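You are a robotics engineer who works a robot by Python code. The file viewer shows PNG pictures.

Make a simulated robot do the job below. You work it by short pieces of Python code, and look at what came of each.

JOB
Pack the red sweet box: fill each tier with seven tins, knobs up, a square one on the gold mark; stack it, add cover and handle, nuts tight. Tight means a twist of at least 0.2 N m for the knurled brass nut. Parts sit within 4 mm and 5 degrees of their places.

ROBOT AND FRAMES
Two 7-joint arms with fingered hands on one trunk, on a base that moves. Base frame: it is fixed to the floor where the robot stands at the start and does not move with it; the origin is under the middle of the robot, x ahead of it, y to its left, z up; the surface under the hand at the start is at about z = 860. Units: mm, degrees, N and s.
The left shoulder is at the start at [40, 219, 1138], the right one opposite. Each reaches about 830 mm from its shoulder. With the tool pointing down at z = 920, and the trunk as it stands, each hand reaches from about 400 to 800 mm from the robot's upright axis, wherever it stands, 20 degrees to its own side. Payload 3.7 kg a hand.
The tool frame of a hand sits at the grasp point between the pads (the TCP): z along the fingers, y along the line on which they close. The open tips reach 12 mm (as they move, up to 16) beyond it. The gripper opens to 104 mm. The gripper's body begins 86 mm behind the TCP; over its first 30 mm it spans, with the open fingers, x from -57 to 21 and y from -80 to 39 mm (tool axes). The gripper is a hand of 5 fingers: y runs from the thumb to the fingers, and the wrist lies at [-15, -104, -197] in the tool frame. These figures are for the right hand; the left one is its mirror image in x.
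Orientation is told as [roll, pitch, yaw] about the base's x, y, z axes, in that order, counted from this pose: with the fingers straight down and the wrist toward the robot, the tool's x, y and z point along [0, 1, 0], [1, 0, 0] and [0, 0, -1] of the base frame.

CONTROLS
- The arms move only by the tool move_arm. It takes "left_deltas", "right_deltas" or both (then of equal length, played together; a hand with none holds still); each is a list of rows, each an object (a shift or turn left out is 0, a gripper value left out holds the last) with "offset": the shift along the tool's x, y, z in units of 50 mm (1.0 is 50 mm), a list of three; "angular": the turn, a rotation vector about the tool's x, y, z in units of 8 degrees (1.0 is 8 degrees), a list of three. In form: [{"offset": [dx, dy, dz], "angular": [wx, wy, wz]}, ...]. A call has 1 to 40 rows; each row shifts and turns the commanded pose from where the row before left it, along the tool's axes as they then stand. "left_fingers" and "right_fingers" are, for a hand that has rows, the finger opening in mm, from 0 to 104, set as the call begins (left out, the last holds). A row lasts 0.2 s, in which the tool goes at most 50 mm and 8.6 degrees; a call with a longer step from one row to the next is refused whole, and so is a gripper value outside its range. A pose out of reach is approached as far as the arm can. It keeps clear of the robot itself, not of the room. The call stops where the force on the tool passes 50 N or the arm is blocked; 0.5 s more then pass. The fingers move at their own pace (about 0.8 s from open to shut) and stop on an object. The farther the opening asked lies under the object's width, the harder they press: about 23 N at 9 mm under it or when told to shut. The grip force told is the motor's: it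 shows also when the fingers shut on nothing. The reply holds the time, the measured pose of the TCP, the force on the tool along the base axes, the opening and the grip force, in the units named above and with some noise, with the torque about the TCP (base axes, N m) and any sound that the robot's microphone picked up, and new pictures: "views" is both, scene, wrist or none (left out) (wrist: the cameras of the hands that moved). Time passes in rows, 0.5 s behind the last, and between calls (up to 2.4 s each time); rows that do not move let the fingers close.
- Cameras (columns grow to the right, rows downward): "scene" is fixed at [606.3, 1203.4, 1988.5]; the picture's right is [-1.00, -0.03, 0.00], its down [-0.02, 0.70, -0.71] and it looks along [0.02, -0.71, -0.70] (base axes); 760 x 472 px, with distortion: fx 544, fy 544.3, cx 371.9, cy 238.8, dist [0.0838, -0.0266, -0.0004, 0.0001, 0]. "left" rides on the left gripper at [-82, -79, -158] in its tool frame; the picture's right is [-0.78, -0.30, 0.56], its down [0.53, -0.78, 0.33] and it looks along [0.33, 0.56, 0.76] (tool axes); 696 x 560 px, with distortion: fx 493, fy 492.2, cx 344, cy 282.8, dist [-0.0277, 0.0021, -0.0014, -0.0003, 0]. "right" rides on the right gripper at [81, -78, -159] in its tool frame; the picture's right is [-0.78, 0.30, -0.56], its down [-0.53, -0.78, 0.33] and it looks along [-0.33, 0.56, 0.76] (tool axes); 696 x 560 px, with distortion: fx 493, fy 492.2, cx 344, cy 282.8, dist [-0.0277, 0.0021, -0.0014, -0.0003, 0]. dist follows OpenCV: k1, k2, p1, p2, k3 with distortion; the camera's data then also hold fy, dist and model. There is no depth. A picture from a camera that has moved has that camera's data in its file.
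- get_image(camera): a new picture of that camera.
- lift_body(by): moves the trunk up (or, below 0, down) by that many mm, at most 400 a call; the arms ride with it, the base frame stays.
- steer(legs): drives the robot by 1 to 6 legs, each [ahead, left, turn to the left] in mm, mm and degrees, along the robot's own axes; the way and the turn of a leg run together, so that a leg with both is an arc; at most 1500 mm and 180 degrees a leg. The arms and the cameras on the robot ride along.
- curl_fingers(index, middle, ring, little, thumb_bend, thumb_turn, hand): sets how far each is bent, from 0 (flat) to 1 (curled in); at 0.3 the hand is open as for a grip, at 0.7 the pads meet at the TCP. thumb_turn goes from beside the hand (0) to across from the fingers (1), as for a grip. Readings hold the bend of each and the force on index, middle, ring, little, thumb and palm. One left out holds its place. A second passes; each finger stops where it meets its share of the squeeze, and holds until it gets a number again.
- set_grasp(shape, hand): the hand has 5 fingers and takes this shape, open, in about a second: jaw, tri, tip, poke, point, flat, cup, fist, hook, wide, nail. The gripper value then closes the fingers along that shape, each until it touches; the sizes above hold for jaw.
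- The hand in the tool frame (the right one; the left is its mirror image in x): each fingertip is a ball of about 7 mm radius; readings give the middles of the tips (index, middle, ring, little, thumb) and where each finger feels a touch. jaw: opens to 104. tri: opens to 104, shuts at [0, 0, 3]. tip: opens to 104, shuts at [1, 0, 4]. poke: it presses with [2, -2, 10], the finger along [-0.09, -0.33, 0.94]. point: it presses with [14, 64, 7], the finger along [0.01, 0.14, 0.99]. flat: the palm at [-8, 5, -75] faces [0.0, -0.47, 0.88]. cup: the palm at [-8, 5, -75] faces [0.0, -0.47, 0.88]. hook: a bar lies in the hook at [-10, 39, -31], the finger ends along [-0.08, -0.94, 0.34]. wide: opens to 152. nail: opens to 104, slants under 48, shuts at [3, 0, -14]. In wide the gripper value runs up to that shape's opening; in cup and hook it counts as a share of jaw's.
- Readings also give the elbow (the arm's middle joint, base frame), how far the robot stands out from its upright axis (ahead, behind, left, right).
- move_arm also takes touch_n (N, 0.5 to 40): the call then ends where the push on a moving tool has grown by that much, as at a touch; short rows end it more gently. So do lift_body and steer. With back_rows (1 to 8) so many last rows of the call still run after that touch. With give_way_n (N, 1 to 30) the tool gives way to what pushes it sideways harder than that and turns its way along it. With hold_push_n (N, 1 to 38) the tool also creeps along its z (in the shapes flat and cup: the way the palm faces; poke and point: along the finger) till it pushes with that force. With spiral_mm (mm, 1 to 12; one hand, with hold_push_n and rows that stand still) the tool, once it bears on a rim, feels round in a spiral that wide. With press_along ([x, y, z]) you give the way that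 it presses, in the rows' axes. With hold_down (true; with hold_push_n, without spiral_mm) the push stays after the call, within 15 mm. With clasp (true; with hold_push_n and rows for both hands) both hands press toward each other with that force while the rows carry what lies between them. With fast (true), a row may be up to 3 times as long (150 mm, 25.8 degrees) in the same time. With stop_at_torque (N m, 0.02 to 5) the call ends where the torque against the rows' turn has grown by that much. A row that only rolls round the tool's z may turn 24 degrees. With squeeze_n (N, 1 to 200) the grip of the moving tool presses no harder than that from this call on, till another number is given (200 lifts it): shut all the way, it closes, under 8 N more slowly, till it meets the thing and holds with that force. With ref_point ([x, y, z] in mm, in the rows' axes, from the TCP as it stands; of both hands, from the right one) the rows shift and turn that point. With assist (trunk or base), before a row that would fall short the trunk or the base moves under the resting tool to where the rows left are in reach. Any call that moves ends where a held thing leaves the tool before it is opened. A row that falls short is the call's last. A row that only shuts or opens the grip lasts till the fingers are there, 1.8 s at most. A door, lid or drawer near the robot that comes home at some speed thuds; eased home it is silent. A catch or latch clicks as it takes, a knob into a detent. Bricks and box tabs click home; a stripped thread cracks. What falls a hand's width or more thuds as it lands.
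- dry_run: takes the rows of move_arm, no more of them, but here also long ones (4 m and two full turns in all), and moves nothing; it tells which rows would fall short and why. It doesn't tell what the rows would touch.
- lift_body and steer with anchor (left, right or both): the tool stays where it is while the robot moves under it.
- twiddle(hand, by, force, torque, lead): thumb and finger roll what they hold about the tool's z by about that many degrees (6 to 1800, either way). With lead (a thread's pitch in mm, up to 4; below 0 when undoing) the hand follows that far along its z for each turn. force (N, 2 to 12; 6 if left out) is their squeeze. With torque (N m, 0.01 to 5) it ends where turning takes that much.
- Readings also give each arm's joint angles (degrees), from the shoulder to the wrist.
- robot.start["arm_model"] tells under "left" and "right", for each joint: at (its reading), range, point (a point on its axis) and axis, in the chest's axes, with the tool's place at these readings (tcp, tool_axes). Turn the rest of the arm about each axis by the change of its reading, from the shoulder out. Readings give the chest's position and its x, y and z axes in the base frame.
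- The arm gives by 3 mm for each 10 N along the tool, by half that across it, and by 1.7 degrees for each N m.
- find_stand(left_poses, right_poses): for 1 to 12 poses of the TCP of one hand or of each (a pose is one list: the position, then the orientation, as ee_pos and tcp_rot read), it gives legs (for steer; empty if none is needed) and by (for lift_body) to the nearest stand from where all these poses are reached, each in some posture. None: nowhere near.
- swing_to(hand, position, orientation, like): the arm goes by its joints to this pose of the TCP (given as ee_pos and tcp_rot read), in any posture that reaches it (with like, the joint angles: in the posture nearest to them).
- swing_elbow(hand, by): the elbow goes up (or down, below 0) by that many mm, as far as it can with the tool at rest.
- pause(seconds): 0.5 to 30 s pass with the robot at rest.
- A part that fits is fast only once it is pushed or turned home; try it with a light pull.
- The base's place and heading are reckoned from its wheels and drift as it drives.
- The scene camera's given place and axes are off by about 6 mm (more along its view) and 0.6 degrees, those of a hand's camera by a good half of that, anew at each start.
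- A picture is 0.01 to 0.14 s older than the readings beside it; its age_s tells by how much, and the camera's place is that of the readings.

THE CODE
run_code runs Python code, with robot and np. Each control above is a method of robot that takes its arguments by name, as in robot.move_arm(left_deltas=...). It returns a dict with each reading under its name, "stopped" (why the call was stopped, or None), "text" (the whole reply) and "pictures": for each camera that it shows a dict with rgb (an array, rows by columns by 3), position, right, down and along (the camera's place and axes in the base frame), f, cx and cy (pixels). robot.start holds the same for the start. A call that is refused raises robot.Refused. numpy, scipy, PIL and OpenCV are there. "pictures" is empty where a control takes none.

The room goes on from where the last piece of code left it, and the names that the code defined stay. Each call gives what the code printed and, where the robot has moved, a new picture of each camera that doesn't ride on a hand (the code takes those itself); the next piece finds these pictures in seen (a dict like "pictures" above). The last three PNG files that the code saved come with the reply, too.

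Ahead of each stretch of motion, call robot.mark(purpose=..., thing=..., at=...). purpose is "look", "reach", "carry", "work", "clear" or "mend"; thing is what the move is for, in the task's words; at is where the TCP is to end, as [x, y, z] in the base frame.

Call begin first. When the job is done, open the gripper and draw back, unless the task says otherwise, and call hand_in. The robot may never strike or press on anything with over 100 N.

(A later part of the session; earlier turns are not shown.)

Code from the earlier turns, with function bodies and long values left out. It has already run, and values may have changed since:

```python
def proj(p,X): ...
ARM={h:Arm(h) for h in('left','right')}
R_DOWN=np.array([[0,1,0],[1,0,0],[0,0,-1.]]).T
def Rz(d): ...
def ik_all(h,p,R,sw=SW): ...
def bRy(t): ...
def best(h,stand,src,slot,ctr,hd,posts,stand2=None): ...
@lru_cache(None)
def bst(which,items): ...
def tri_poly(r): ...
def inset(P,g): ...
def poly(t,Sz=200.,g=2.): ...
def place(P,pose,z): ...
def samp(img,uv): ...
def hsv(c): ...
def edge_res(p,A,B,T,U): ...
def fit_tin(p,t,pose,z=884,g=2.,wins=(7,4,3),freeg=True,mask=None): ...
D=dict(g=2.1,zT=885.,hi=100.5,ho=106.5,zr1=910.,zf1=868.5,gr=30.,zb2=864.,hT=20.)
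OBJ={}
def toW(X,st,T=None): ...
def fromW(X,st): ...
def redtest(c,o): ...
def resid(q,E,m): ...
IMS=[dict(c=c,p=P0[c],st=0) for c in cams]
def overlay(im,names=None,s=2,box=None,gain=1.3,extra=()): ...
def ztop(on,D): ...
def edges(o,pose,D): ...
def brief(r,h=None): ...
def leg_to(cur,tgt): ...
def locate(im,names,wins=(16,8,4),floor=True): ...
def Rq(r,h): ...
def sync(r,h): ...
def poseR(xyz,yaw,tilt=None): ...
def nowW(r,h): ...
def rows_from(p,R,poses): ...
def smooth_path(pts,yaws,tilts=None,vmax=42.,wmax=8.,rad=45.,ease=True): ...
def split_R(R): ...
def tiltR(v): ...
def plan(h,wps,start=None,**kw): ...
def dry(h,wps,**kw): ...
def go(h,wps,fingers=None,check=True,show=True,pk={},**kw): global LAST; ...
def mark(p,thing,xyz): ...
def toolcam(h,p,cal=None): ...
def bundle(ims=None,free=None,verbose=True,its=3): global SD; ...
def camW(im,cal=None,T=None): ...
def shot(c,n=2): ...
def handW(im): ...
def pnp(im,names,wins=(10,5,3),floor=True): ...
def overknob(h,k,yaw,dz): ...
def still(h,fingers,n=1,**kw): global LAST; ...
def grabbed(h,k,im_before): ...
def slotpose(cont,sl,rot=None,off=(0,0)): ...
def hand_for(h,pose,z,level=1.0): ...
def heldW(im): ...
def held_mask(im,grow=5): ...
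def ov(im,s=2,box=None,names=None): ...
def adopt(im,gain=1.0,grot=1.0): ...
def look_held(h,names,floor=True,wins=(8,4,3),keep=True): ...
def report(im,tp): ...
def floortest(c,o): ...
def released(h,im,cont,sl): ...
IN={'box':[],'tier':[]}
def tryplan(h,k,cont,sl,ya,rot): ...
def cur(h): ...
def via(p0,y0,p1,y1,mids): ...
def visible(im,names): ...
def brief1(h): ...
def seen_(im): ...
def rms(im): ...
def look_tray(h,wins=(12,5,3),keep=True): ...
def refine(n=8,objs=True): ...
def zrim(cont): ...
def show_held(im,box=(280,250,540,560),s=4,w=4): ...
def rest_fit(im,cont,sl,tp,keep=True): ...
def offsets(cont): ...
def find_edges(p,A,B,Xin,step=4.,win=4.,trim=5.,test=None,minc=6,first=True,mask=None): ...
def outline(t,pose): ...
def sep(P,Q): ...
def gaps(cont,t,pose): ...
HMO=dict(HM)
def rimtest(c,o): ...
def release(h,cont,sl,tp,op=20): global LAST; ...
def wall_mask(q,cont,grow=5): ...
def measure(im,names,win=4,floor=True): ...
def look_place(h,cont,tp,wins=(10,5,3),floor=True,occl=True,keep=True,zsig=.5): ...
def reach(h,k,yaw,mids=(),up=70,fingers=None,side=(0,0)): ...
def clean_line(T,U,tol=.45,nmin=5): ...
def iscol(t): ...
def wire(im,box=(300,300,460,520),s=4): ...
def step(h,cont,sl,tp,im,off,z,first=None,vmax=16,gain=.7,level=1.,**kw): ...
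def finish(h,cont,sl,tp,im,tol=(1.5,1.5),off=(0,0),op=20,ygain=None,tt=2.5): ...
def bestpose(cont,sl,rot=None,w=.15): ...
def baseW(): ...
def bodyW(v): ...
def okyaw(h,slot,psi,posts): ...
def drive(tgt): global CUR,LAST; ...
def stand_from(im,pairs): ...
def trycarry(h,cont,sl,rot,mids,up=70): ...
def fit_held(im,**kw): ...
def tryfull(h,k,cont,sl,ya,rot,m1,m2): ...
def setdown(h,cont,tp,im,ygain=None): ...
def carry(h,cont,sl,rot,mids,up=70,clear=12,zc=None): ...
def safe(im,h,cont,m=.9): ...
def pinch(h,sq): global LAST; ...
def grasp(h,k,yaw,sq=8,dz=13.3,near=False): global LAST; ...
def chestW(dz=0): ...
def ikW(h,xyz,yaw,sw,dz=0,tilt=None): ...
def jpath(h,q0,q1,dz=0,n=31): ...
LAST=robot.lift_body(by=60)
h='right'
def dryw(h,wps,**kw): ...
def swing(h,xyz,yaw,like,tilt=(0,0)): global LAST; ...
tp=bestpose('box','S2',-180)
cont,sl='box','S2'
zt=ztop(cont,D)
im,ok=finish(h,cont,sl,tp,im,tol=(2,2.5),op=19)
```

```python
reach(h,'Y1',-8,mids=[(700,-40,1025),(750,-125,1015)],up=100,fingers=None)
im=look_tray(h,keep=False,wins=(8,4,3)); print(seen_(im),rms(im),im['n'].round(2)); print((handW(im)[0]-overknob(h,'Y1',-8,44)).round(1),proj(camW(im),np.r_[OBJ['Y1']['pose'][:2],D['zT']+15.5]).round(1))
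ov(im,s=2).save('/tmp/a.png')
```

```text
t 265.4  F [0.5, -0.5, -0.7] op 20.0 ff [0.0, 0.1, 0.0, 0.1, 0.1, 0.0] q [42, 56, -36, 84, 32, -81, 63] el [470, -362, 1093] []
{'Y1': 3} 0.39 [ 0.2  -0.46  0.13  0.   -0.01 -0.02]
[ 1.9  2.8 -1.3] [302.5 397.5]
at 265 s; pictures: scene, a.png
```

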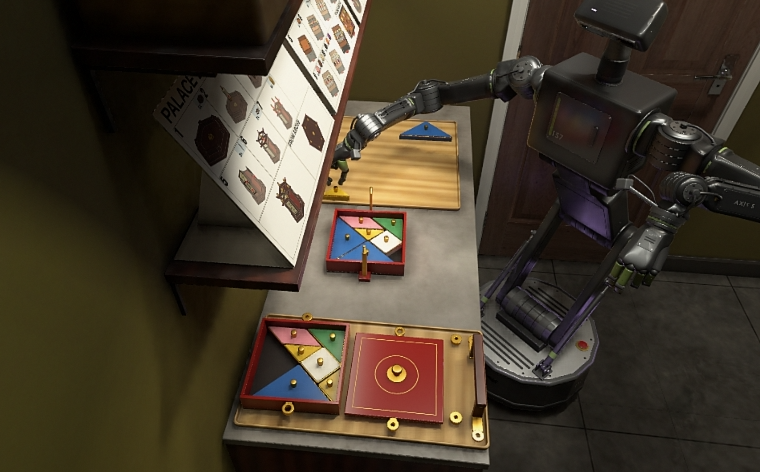

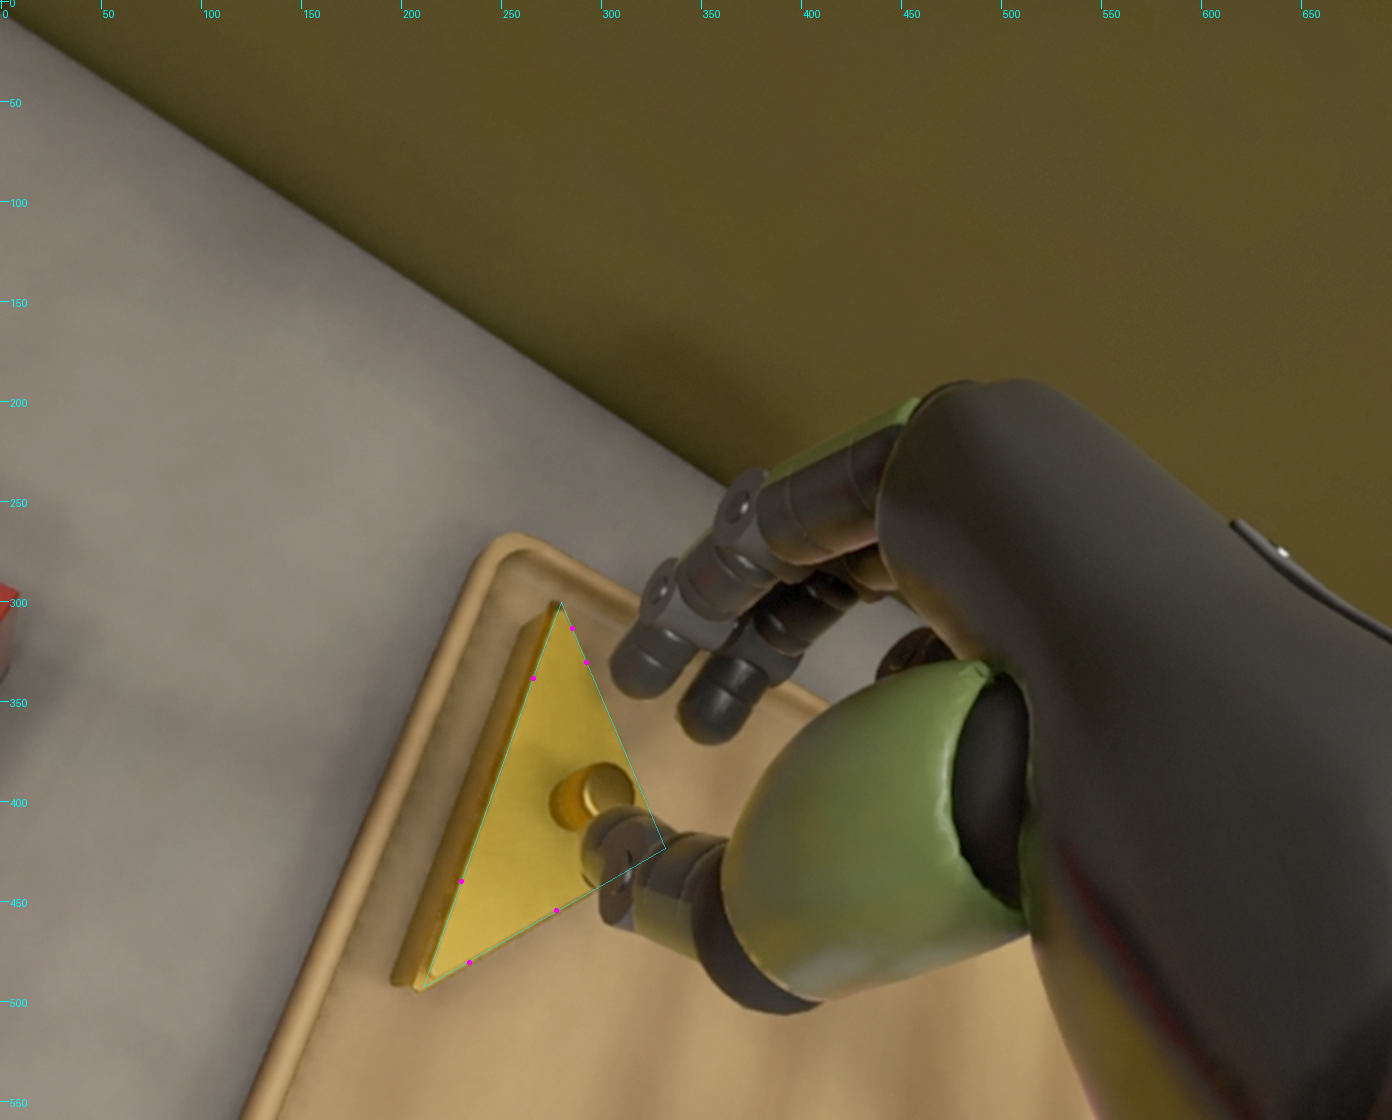

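```python
k='Y1'; yaw=-8; dz=13.3
adopt(im,gain=.7); go(h,[(overknob(h,k,yaw,dz+14),yaw),(overknob(h,k,yaw,dz),yaw)],pk=dict(vmax=14,rad=8),show=False,fingers=26); brief1(h)
im1=look_tray(h,wins=(6,3),keep=False); e=handW(im1)[0]-overknob(h,k,yaw,dz); print('  at knob, off',e.round(1),seen_(im1),rms(im1),proj(camW(im1),np.r_[OBJ[k]['pose'][:2],D['zT']+15.5]).round(1))
if np.linalg.norm(e[:2])<2.9 and e[2]<1.8 and LAST[h+'_force'][2]<4:
    pinch(h,8); grabbed(h,k,im1); im=shot(h); fit_held(im,tsig=1); wire(im,box=(220,270,420,510)).save('/tmp/a.png')
else: ov(im1,s=4,box=(220,280,420,540)).save('/tmp/a.png')
```

```text
adopt [ 2.   2.7 -1.3] [-0.28  0.02  0.21] vs reading [ 0.2  0.4 -0.1] n [ 0.2 -0.5  0.1]
 t 266.7  F [-0.7, -0.6, 0.3] op 25.9 ff [0.0, 0.0, 0.0, 0.0, 0.0, 0.0] q [39, 56, -36, 83, 30, -77, 65] el [467, -365, 1082] []
  at knob, off [0.8 2.3 1.7] {'Y1': 2} 0.24 [338.5 383. ]
 t 268.6  F [0.2, -0.9, 0.6] op 5.5 ff [1.4, 5.4, 0.0, 0.1, 5.2, 0.1] q [39, 55, -36, 83, 30, -77, 65] el [464, -361, 1083] []
 t 269.1  F [0.3, 1.4, 0.4] op 5.5 ff [1.2, 4.7, 0.0, 0.1, 5.3, 0.1] q [39, 55, -36, 83, 30, -77, 65] el [464, -361, 1083] []
 t 269.6  F [-0.1, -0.4, -0.8] op 4.6 ff [1.5, 5.3, 0.0, 0.0, 5.3, 0.0] q [39, 55, -36, 83, 30, -77, 65] el [464, -361, 1083] []
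  grip 5.5 [[7.9, 6.3, 3.8], [-8.8, 11.2, 3.7], [0.3, -10.7, 2.6]] [[2.9, 2.6, 3.1], [-6.9, 5.8, 4.8], None, None, [-1.3, -5.8, 3.3]]
  held shift [ 1.3 -0.7  0.2 -0.2  0.3 -6.3] sd [0.4 0.5 0.2] pts [69, 23, 11] eo [-0.3 -0.2 -0.3] rms 0.13 knob [-3.5  0.9  4.7] tilt [0.4 0.2]
at 270 s; pictures: scene, a.png
```

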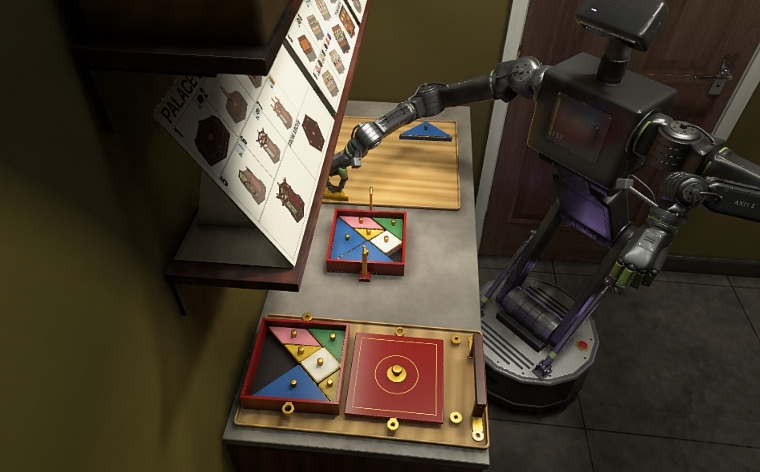

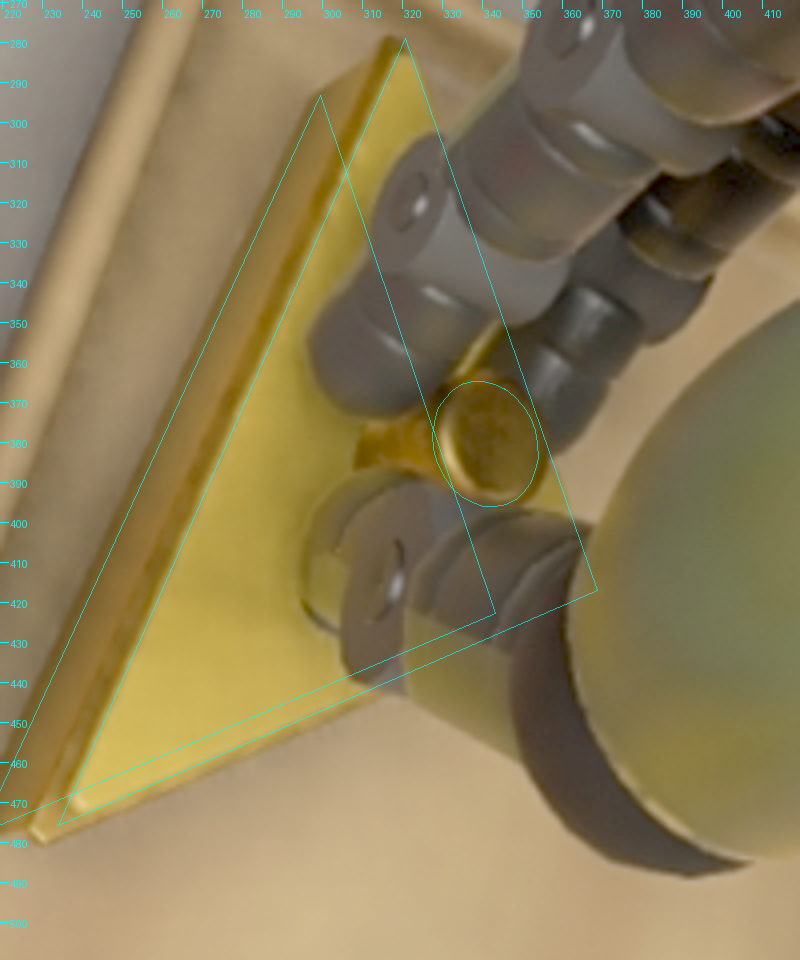

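```python
tp=slotpose('box','S1',90); print(hand_for(h,tp,888))
mark('carry','small yellow tin into the lower tier',hand_for(h,tp,ztop('box',D))[0])
p0,y0,t0=cur(h); go(h,[(p0+[0,0,22],y0)],pk=dict(vmax=6),show=False); brief1(h); print(LAST['right_grasp_force'],LAST['right_fingertips'])
im=shot(h); fit_held(im,tsig=3); wire(im,box=(200,270,420,510)).save('/tmp/a.png')
```

```text
(array([568.04721424, 137.27398352, 902.76149292]), np.float64(88.90470307816562), array([ 4.14297155e-01, -1.84578882e-01, -7.63033403e-15]))
 t 270.9  F [-0.3, 0.4, -0.7] op 5.5 ff [1.3, 5.7, 0.1, 0.0, 5.7, 0.0] q [41, 57, -35, 85, 32, -80, 64] el [469, -366, 1090] []
6.1 [[8.6, 6.1, 3.3], [-8.8, 11.2, 3.7], [-25.0, -4.4, -64.7], [-36.8, -4.6, -70.1], [0.3, -10.7, 2.6]]
  held shift [-0.1 -0.1  0.1 -0.3  0.7  1.2] sd [0.4 0.5 0.2] pts [69, 23, 10] eo [-0.2 -0.2 -0.1] rms 0.13 knob [-3.7  0.8  4.9] tilt [0.8 0.9]
at 271 s; pictures: scene, a.png
```

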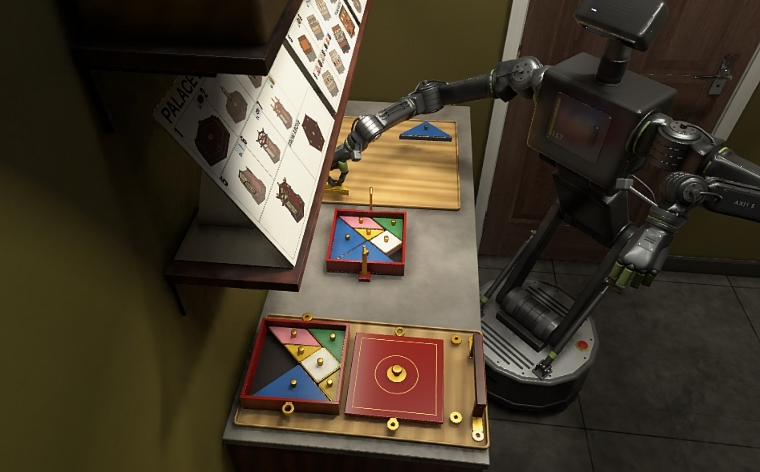

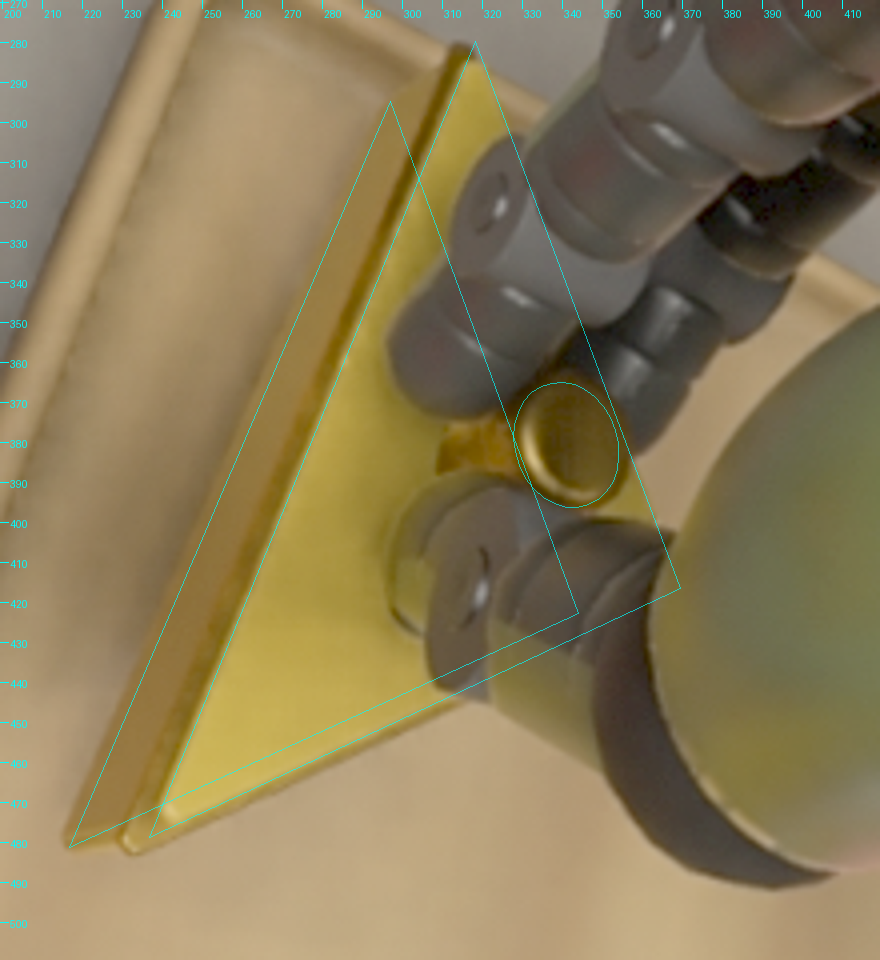

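```python
cont,sl='box','S1'
im,tp=carry(h,cont,sl,90,[(715,-100,1040),(610,30,1045)],up=70,clear=12,zc=1010)
bundle(verbose=False); offsets('box'); report(im,tp); tp=bestpose(cont,sl,90)
ov(im,s=2).save('/tmp/a.png'); wire(im,box=(200,270,420,510)).save('/tmp/b.png')
```

```text
t 275.7  F [-0.2, -0.4, -0.6] op 4.9 ff [1.8, 8.4, 0.0, 0.0, 8.3, 0.0] q [55, 34, -43, 84, 66, -73, -15] el [483, -230, 1076] []
  held shift [ 0.2 -0.   0.  -0.1  0.6  1.7] sd [0.4 0.5 0.2] pts [68, 25, 15] eo [-0.1 -0.1 -0. ] rms 0.11 knob [-3.8  1.1  5. ] tilt [0.9 1.5]
  tin off [3.81 0.92] yaw 1.73 z 944.8 tilt [-0.8  1.6] seen {'box_L2': 2, 'box_L1': 2, 'box_Sq': 2, 'box': 2} res 0.36
  box_P [ 1.8 -0.2] -0.86
  box_L2 [1.2 0.3] -0.07
  box_L1 [ 0.5 -1.6] 0.15
  box_M [ 0.6 -0.7] 0.3
  box_Sq [-1.9 -0.4] 0.77
  box_S2 [0.4 1.8] -1.41
  tin off [3.92 0.6 ] yaw 1.74 z 944.8 tilt [-0.8  1.6] seen {'box_L2': 2, 'box_L1': 2, 'box_Sq': 2, 'box': 2} res 0.54
  best [-0.36  0.26  0.01] {'wall': 1.8, 'L1': 2.6, 'M': 11.2, 'Sq': 2.5}
at 276 s; pictures: scene, a.png, b.png
```

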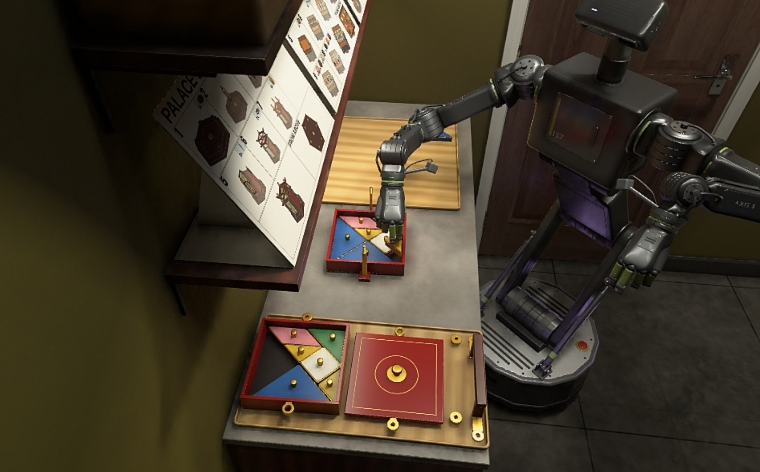

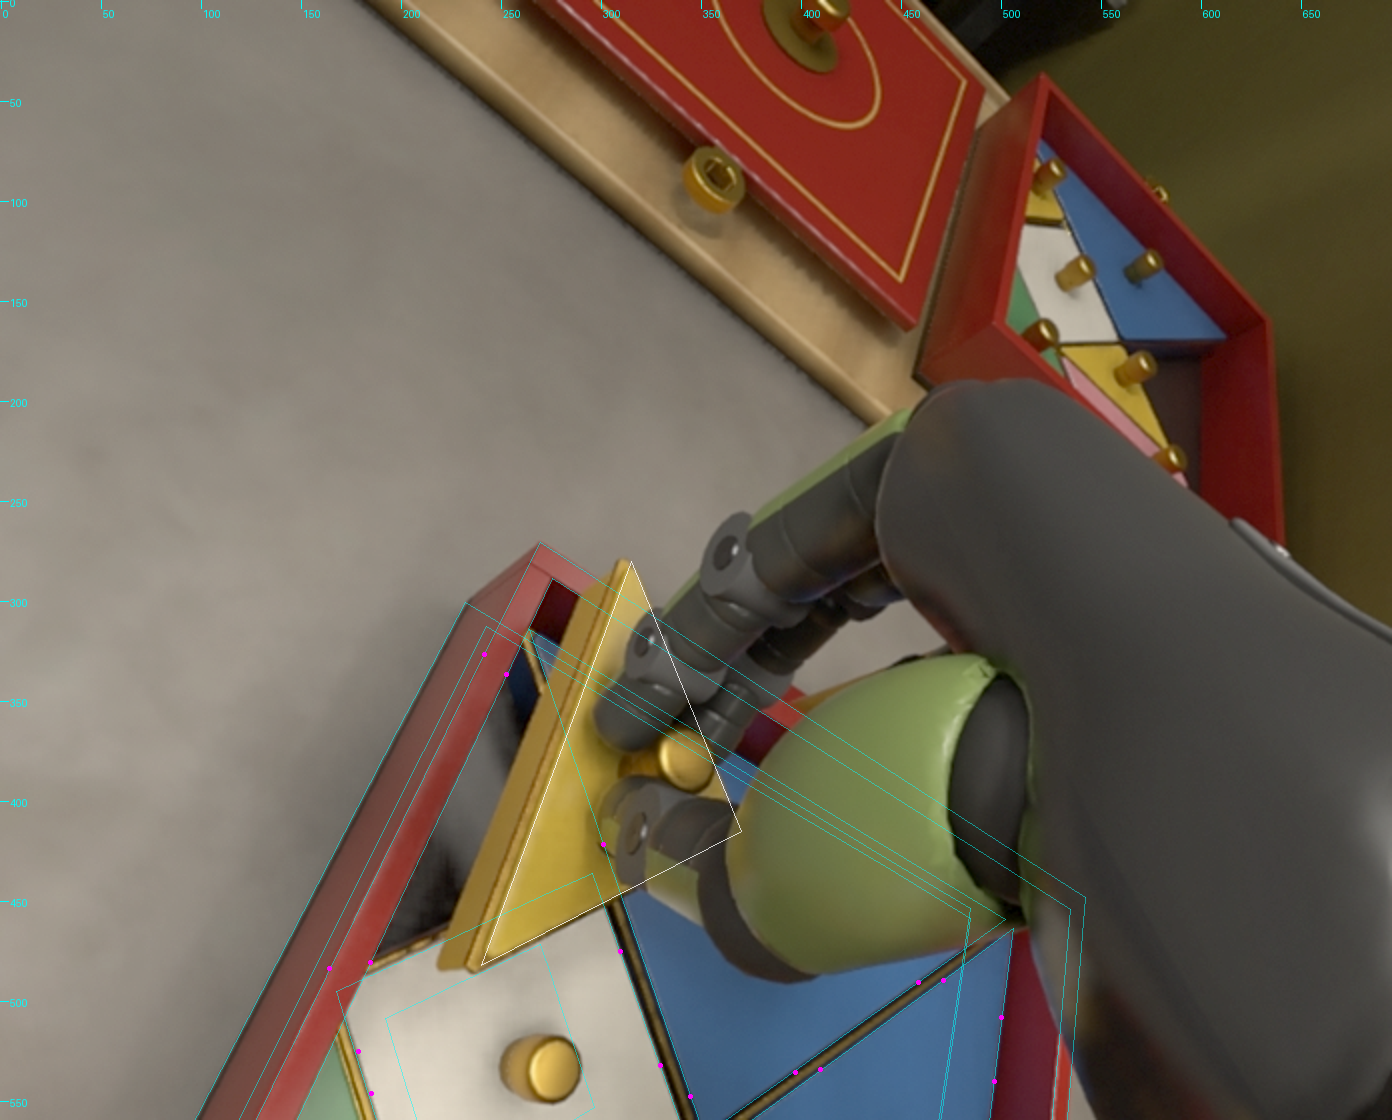

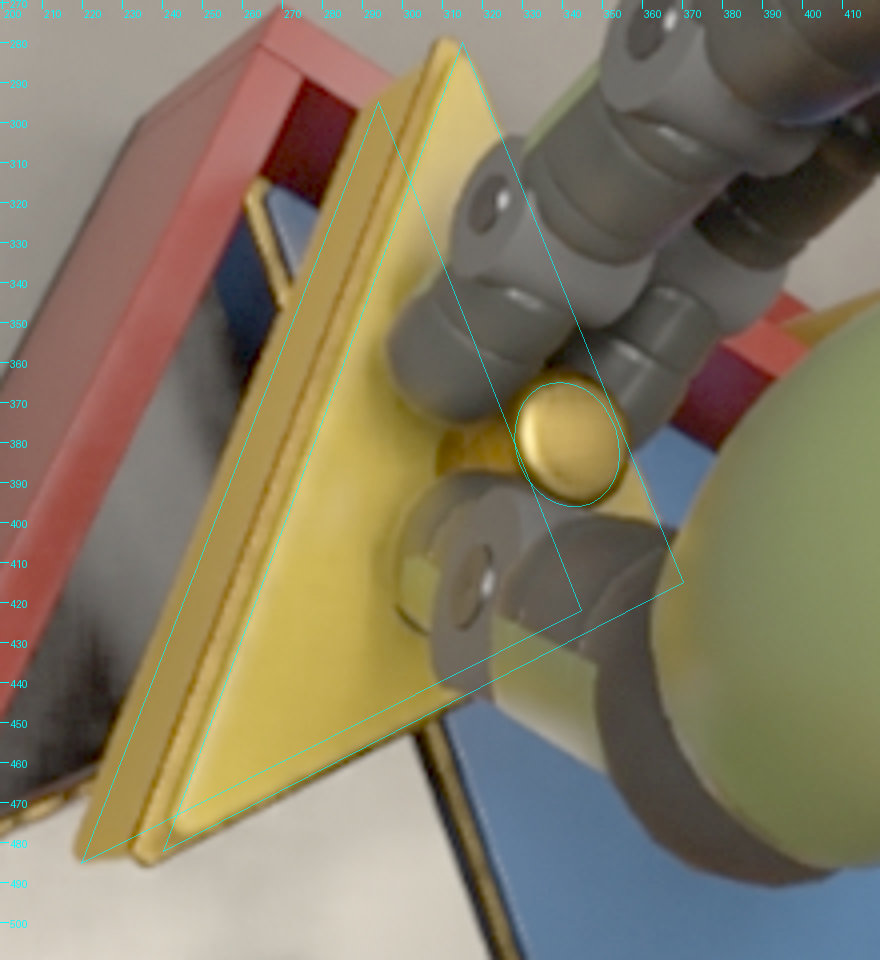

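```python
zt=ztop(cont,D); zr=zrim(cont)
im=step(h,cont,sl,tp,im,(0.3,0),zt+25,first=((3.5,-.5),zr+25,zr+14),gain=.7,vmax=12)
ov(im,s=2,box=(100,200,600,560)).save('/tmp/a.png'); wire(im,box=(200,270,420,510)).save('/tmp/b.png')
```

```text
adopt [-0.9  1.7  2.5] [-0.05  0.03  0.01] vs reading [-0.6  0.1  0.6] n [-0.9 -1.  -0.3]
 t 276.9  F [0.7, 0.1, 0.1] op 4.9 ff [1.8, 8.4, 0.1, 0.1, 8.3, 0.0] q [51, 35, -44, 84, 65, -67, -14] el [474, -243, 1062] []
  held shift [ 0.2  0.   0.1  0.1 -0.  -0.1] sd [0.4 0.5 0.2] pts [69, 24, 16] eo [-0.2 -0.1 -0.1] rms 0.08 knob [-3.8  1.3  5. ] tilt [0.8 1.5]
  tin off [ 2.18 -0.99] yaw -0.01 z 913.0 tilt [0.  0.1] seen {'box_L2': 1, 'box_L1': 2, 'box_Sq': 1, 'box': 3} res 0.43
  gaps {'wall': 4.0, 'L1': 1.8, 'M': 10.7, 'Sq': 0.3}
at 277 s; pictures: scene, a.png, b.png
```

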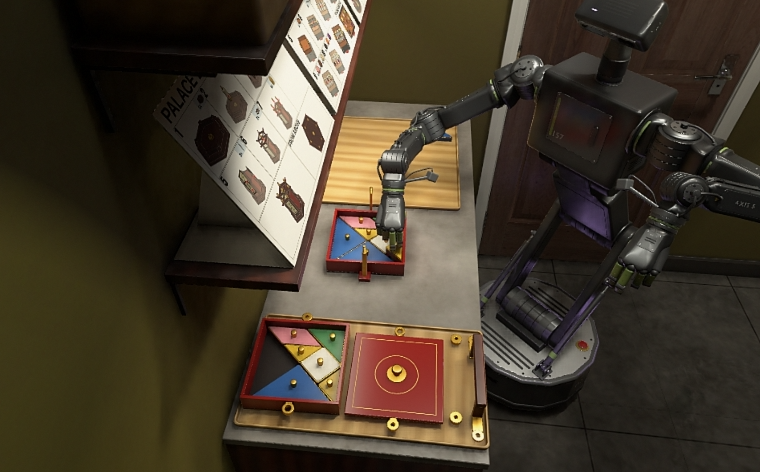

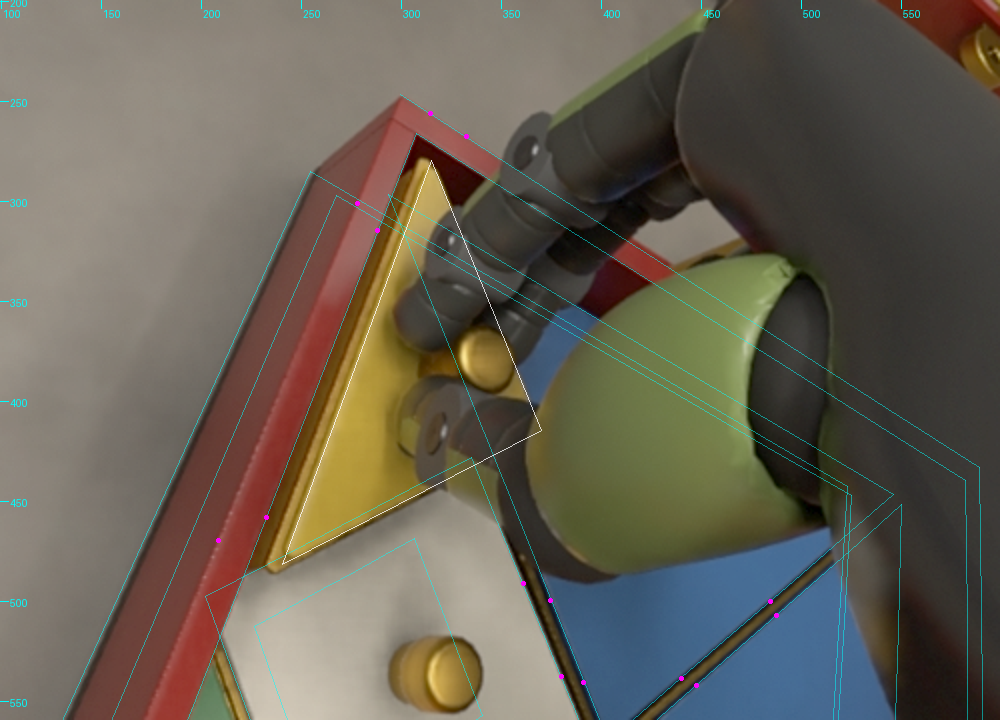

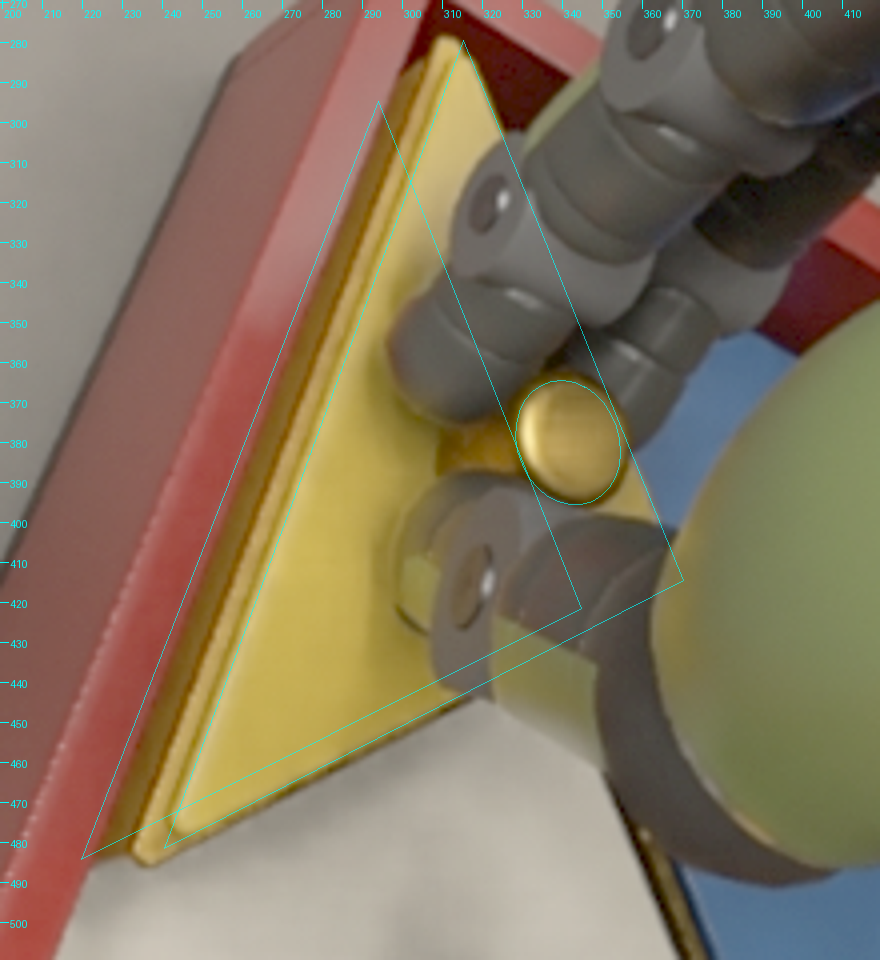

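```python
im=step(h,cont,sl,tp,im,(0,0),zt+14,first=((-.2,.2),zt+23.5),gain=.9,vmax=4,touch_n=3)
ov(im,s=2,box=(100,200,600,560)).save('/tmp/a.png')
```

```text
adopt [ 1.7 -1.3 -0.3] [-0.16 -0.12 -0.11] vs reading [ 0.8 -0.6  0.6] n [ 0.3  0.5 -0.1]
 t 278.3  F [1.5, 0.3, 0.4] op 4.9 ff [1.6, 8.6, 0.0, 0.0, 8.4, 0.0] q [50, 34, -44, 84, 65, -66, -15] el [468, -243, 1054] []
  held shift [-0.1 -0.3  0.  -0.7  0.5 -0.1] sd [0.5 0.6 0.3] pts [0, 19, 15] eo [ 0.  -0.1  0. ] rms 0.13 knob [-4.2  1.3  5.1] tilt [1.5 2. ]
  tin off [ 0.26 -0.13] yaw -0.12 z 902.1 tilt [-0.7  0.5] seen {'box_L2': 1, 'box_L1': 2, 'box_Sq': 1, 'box': 3} res 0.42
  gaps {'wall': 2.0, 'L1': 2.5, 'M': 11.1, 'Sq': 2.2}
at 278 s; pictures: scene, a.png
```

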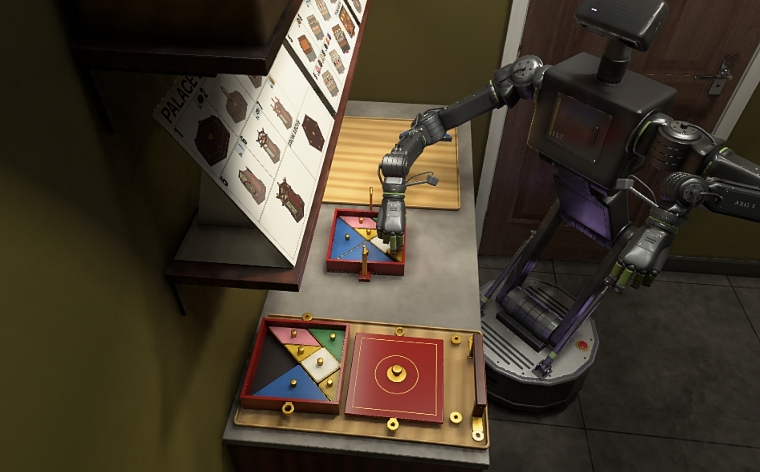

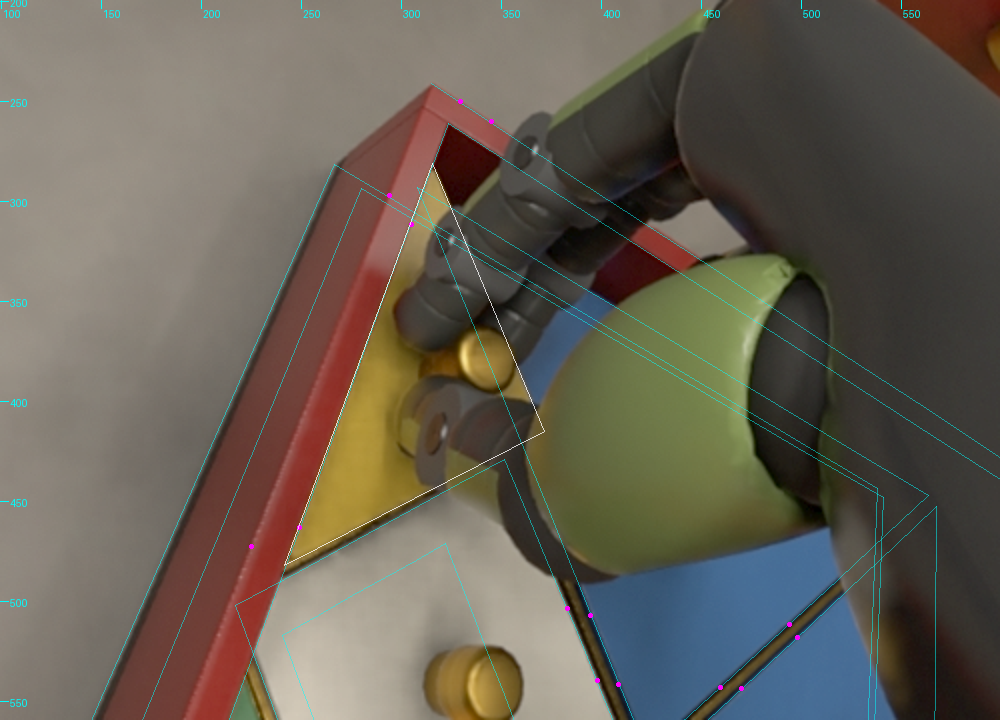

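```python
im,ok=finish(h,cont,sl,tp,im,tol=(2,2.5),op=16,tt=3.5); print(ok)
ov(im,s=2,box=(100,200,600,560)).save('/tmp/a.png')
```

```text
adopt [-0.2  0.  -0.2] [-0.03 -0.05 -0.05] vs reading [-0.3 -1.4 -0.5] n [-0.8  0.8 -0.4]
 t 280.4 STOP stopped in row 6 (right hand): the force on the tool changed by as much as was asked; the  F [3.4, 0.3, 1.2] op 5.6 ff [1.4, 8.9, 0.0, 0.0, 7.6, 0.0] q [48, 34, -44, 83, 64, -64, -16] el [469, -244, 1049] []
  held shift [ 0.1 -0.1  0.  -0.4  0.3  0. ] sd [0.6 0.7 0.4] pts [0, 15, 11] eo [ 0. -0. -0.] rms 0.23 knob [-4.3  1.4  5.1] tilt [1.9 2.2]
  tin off [ 0.3  -0.56] yaw -0.13 z 886.7 tilt [-0.8  0.5] seen {'box_L2': 1, 'box_L1': 2, 'box_Sq': 2, 'box': 3} res 0.37
  adopt [0.8 0.8 1.1] [0.04 0.01 0.03] vs reading [0.8 0.8 1.1] n [-0.8  0.9 -0.2]
  gaps {'wall': 2.0, 'L1': 2.7, 'M': 10.7, 'Sq': 1.9}
 t 281.6  F [-0.9, -0.5, 0.7] op 17.1 ff [0.5, 0.0, 0.0, 0.0, 0.4, 0.0] q [48, 34, -44, 83, 64, -64, -16] el [467, -245, 1052] []
  held shift [-0.3 -0.6  0.3  0.2 -0.2  0.2] sd [0.6 0.7 0.3] pts [0, 10, 12] eo [ 0. -0. -0.] rms 0.15 knob [-5.   1.1  4.8] tilt [1.7 2.1]
  tin off [-0.01 -0.69] yaw 0.06 z 887.2 tilt [-0.6  0.3] seen {'box_L2': 1, 'box_L1': 2, 'box_Sq': 1, 'box': 2} res 0.35
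  adopt [-0.9  0.2  0.2] [-0.01  0.09 -0.  ] vs reading [-0.2 -0.2  1. ] n [-0.8  0.7 -0.3]
  rests box_S1 [-0.01 -0.69] 0.06 edges 0 [0.]
True
at 282 s; pictures: scene, a.png
```

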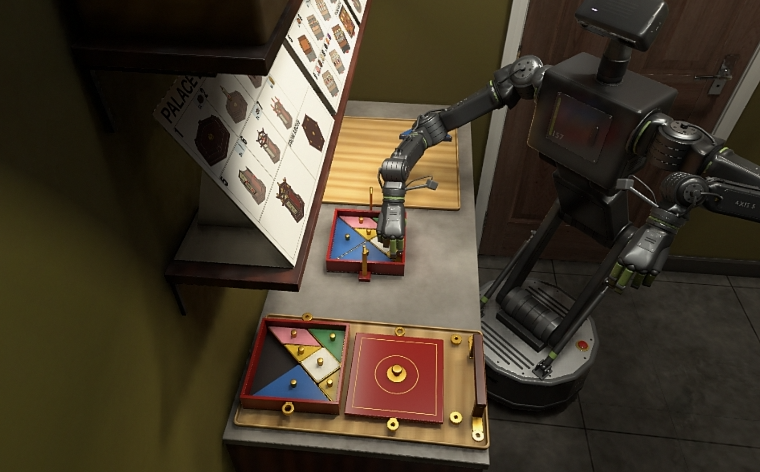

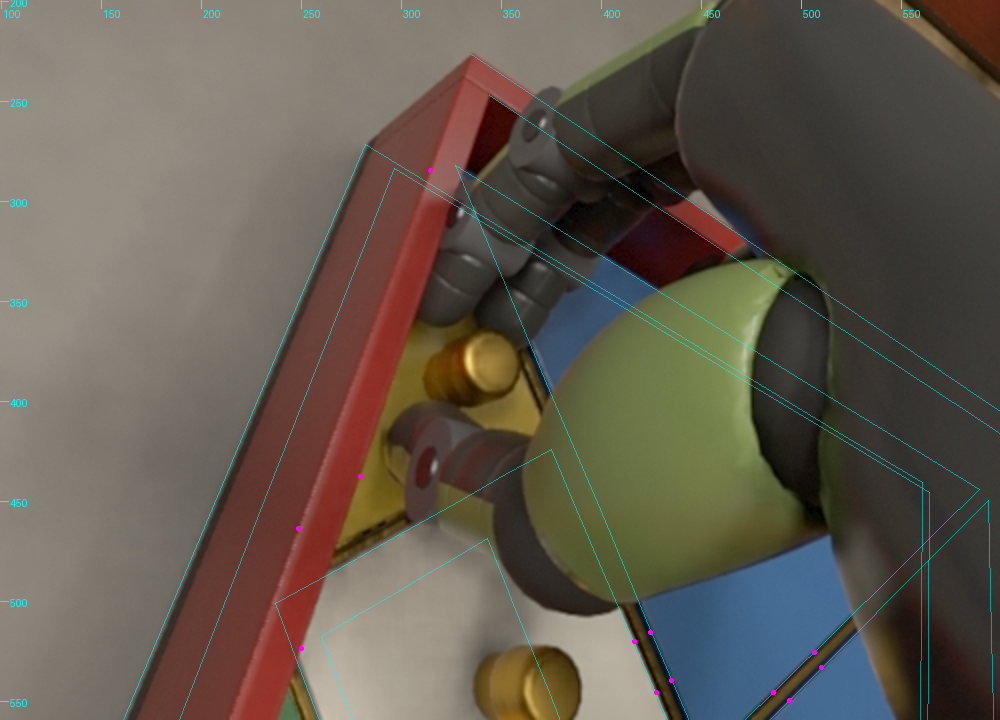

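```python
print(ARM['right'].d[0],ARM['right'].d[-1],ARM['right'].S,ARM['right'].rng.tolist())
p0,y0,t0=cur(h); print(p0,y0)
for ya in (70,85,100):
    a=overknob(h,'Bn2',ya,13)
    dryw(h,[(p0+[2,0,70],y0)]+via(p0+[2,0,70],y0,a+[0,0,70],ya,[(520,-20,1000)])+[(a,ya),(a+[0,0,150],ya)],vmax=60,wmax=13,rad=10,ease=False)
    Qs,m,el,d=ikW(h,a,ya,np.arange(-30,151,15)); print(m[0].round(),d); 
```

```text
611.2399335617425 227.69652057417434 [  38.40001002 -217.5           0.99999999] [[-66.0, 170.0], [-23.0, 147.0], [-147.0, 147.0], [2.0, 144.0], [-164.0, 164.0], [-115.0, 115.0], [-172.0, 172.0]]
[566.19370411 136.69770365 901.97171451] 85.94323212024187
16 every row is in reach | right fingertips at the last pose, as now bent (base frame): [[451.0, -498.0, 1042.0], [468.0, -500.0, 1041.0], [475.0, -525.0, 1110.0], [486.0, -530.0, 1116.0], [449.0, -527.0, 1043.0]]
[-31. -29. -22. -13.  -2.   9.  15.   3. -10. -22. -35. -50. -65.] 441.5819792045695
16 every row is in reach | right fingertips at the last pose, as now bent (base frame): [[447.0, -500.0, 1042.0], [465.0, -498.0, 1041.0], [478.0, -519.0, 1110.0], [490.0, -522.0, 1116.0], [453.0, -528.0, 1043.0]]
[-34. -34. -28. -19.  -9.   2.  13.   4.  -9. -22. -35. -50. -67.] 458.65964457403726
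16 every row is in reach | right fingertips at the last pose, as now bent (base frame): [[444.0, -502.0, 1042.0], [460.0, -495.0, 1042.0], [479.0, -513.0, 1110.0], [491.0, -512.0, 1116.0], [457.0, -528.0, 1043.0]]
[-36. -37. -33. -26. -16.  -6.   5.   6.  -7. -21. -36. -52. -70.] 471.17398805180164
at 282 s; pictures: scene
```

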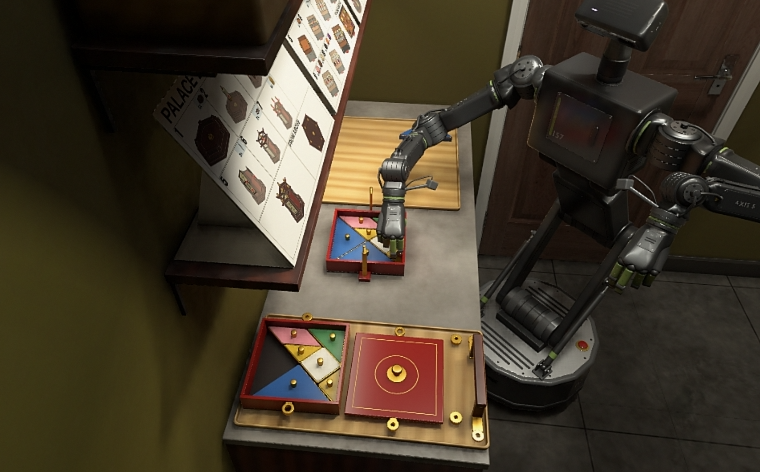

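```python
print(LAST['chest position'],baseW())
def ikS(h,stand,xyz,yaw,tilt=None,cz=1217,sw=np.arange(-30,151,6)):
    C=Rz(stand[2]); c=np.r_[np.array(stand[:2])+C[:2,:2]@[3,0],cz]
    R=(Rz(yaw)@(np.eye(3) if tilt is None else tilt))@R_DOWN; o=ik_all(h,C.T@(np.array(xyz,float)-c),C.T@R,np.array(sw,float))
    if o is None: return None
    Qs,m,el,d=o; j=m[0].argmax(); return dict(m=int(m[0,j]),d=int(d),sw=int(sw[j]),q=Qs[0,j].round().astype(int).tolist(),el=(C@el[j]+c).round().astype(int).tolist())
tpL=slotpose('tier','L2',-90); print(tpL)
for st in [(55,500,27),(55,550,27),(60,580,30),(60,560,35),(60,540,40.5)]:
    for yaw in(-15,0,10):
        print(st,yaw,ikS('right',st,np.r_[tpL[:2],905],yaw),ikS('right',st,np.r_[tpL[:2],1000],yaw)['m'])
```

```text
[32.1, -112.6, 1219.3] [  24.46199074 -115.31199349   40.5014129 ]
[855.00069377 497.63220667 -92.98900765]
(55, 500, 27) -15 {'m': 26, 'd': 600, 'sw': -12, 'q': [65, 5, 15, 29, -32, -62, 35], 'el': [468, 429, 1103]} 36
(55, 500, 27) 0 {'m': 33, 'd': 593, 'sw': 6, 'q': [61, 12, 0, 36, -6, -62, 20], 'el': [471, 396, 1085]} 41
(55, 500, 27) 10 {'m': 33, 'd': 592, 'sw': 0, 'q': [61, 11, 6, 36, -3, -61, 4], 'el': [470, 394, 1084]} 41
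(55, 550, 27) -15 {'m': 37, 'd': 587, 'sw': 12, 'q': [59, 15, -4, 40, -9, -68, 35], 'el': [471, 425, 1076]} 44
(55, 550, 27) 0 {'m': 41, 'd': 581, 'sw': 18, 'q': [57, 20, -8, 43, 6, -65, 19], 'el': [471, 399, 1070]} 47
(55, 550, 27) 10 {'m': 40, 'd': 582, 'sw': 12, 'q': [56, 19, -1, 43, 10, -63, 4], 'el': [470, 400, 1069]} 47
(60, 580, 30) -15 {'m': 49, 'd': 566, 'sw': 78, 'q': [68, 43, -69, 52, 42, -64, 61], 'el': [505, 352, 1134]} 49
(60, 580, 30) 0 {'m': 51, 'd': 562, 'sw': 54, 'q': [55, 40, -38, 54, 33, -63, 33], 'el': [488, 351, 1089]} 54
(60, 580, 30) 10 {'m': 50, 'd': 564, 'sw': 36, 'q': [51, 35, -17, 53, 28, -64, 12], 'el': [480, 369, 1065]} 56
(60, 560, 35) -15 {'m': 55, 'd': 553, 'sw': 96, 'q': [77, 51, -91, 58, 53, -60, 71], 'el': [525, 335, 1171]} 47
(60, 560, 35) 0 {'m': 57, 'd': 549, 'sw': 84, 'q': [67, 54, -72, 59, 51, -56, 49], 'el': [514, 314, 1144]} 53
(60, 560, 35) 10 {'m': 56, 'd': 551, 'sw': 66, 'q': [54, 51, -45, 59, 47, -58, 29], 'el': [502, 316, 1105]} 58
(60, 540, 40.5) -15 {'m': 53, 'd': 541, 'sw': 96, 'q': [75, 58, -89, 63, 52, -62, 74], 'el': [537, 321, 1172]} 45
(60, 540, 40.5) 0 {'m': 60, 'd': 536, 'sw': 90, 'q': [67, 61, -76, 65, 53, -55, 55], 'el': [528, 300, 1157]} 51
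(60, 540, 40.5) 10 {'m': 62, 'd': 538, 'sw': 84, 'q': [60, 62, -64, 64, 56, -52, 39], 'el': [521, 292, 1142]} 57
at 282 s; pictures: none, as the robot has not moved
```

```python
CP=(58,550,33.)
def asnow(xyz,yaw,stand):
    b=Rz(-stand[2])@(np.array(xyz,float)-[stand[0],stand[1],0]); return bodyW(b),yaw-stand[2]+baseW()[2]
for ya in (75,85):
    a=overknob(h,'Bn2',ya,13); e,ye=asnow(np.r_[tpL[:2],905],ya-90,CP)
    dryw(h,[(p0+[2,0,70],y0)]+via(p0+[2,0,70],y0,a+[0,0,70],ya,[(520,-20,1000)])+[(a,ya),(a+[0,0,130],ya),(e+[0,0,110],ye),(e,ye)],vmax=50,wmax=11,rad=10,ease=False)
```

```text
32 every row is in reach | right fingertips at the last pose, as now bent (base frame): [[840.0, -77.0, 901.0], [842.0, -95.0, 900.0], [819.0, -108.0, 969.0], [817.0, -119.0, 975.0], [811.0, -82.0, 902.0]]
32 every row is in reach | right fingertips at the last pose, as now bent (base frame): [[839.0, -75.0, 901.0], [843.0, -92.0, 900.0], [824.0, -109.0, 969.0], [823.0, -121.0, 975.0], [811.0, -85.0, 902.0]]
at 282 s; pictures: scene
```

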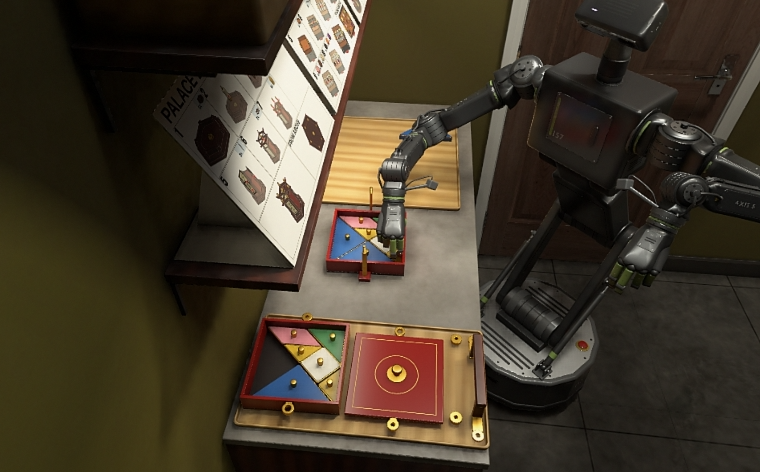

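```python
mark('clear','small yellow tin in the lower tier',p0+[2,0,80])
go(h,[(p0+[1.5,0,20],y0),(p0+[2,-5,80],y0)],pk=dict(vmax=25),show=False); brief1(h)
im=shot(h); im['mask']=HMO[h]; pnp(im,['box']+IN['box']); print(seen_(im),rms(im)); IMS.append(im); bundle(verbose=False); offsets('box')
ov(im,s=2).save('/tmp/a.png'); imS1=im
```

```text
t 283.1  F [-0.1, 0.4, -0.7] op 17.9 ff [0.0, 0.0, 0.0, 0.0, 0.1, 0.0] q [56, 35, -43, 87, 66, -75, -11] el [486, -236, 1086] []
{'box_L2': 2, 'box_L1': 3, 'box_M': 1, 'box_Sq': 3, 'box_S1': 2, 'box': 6} 0.73
  box_P [ 1.8 -0.2] -0.86
  box_L2 [1.2 0.3] -0.07
  box_L1 [ 0.5 -1.6] 0.15
  box_M [ 0.7 -0.7] 0.32
  box_Sq [-1.8 -0.3] 0.62
  box_S2 [0.4 1.7] -1.39
  box_S1 [-1.7 -0.5] -0.0
at 283 s; pictures: scene, a.png
```

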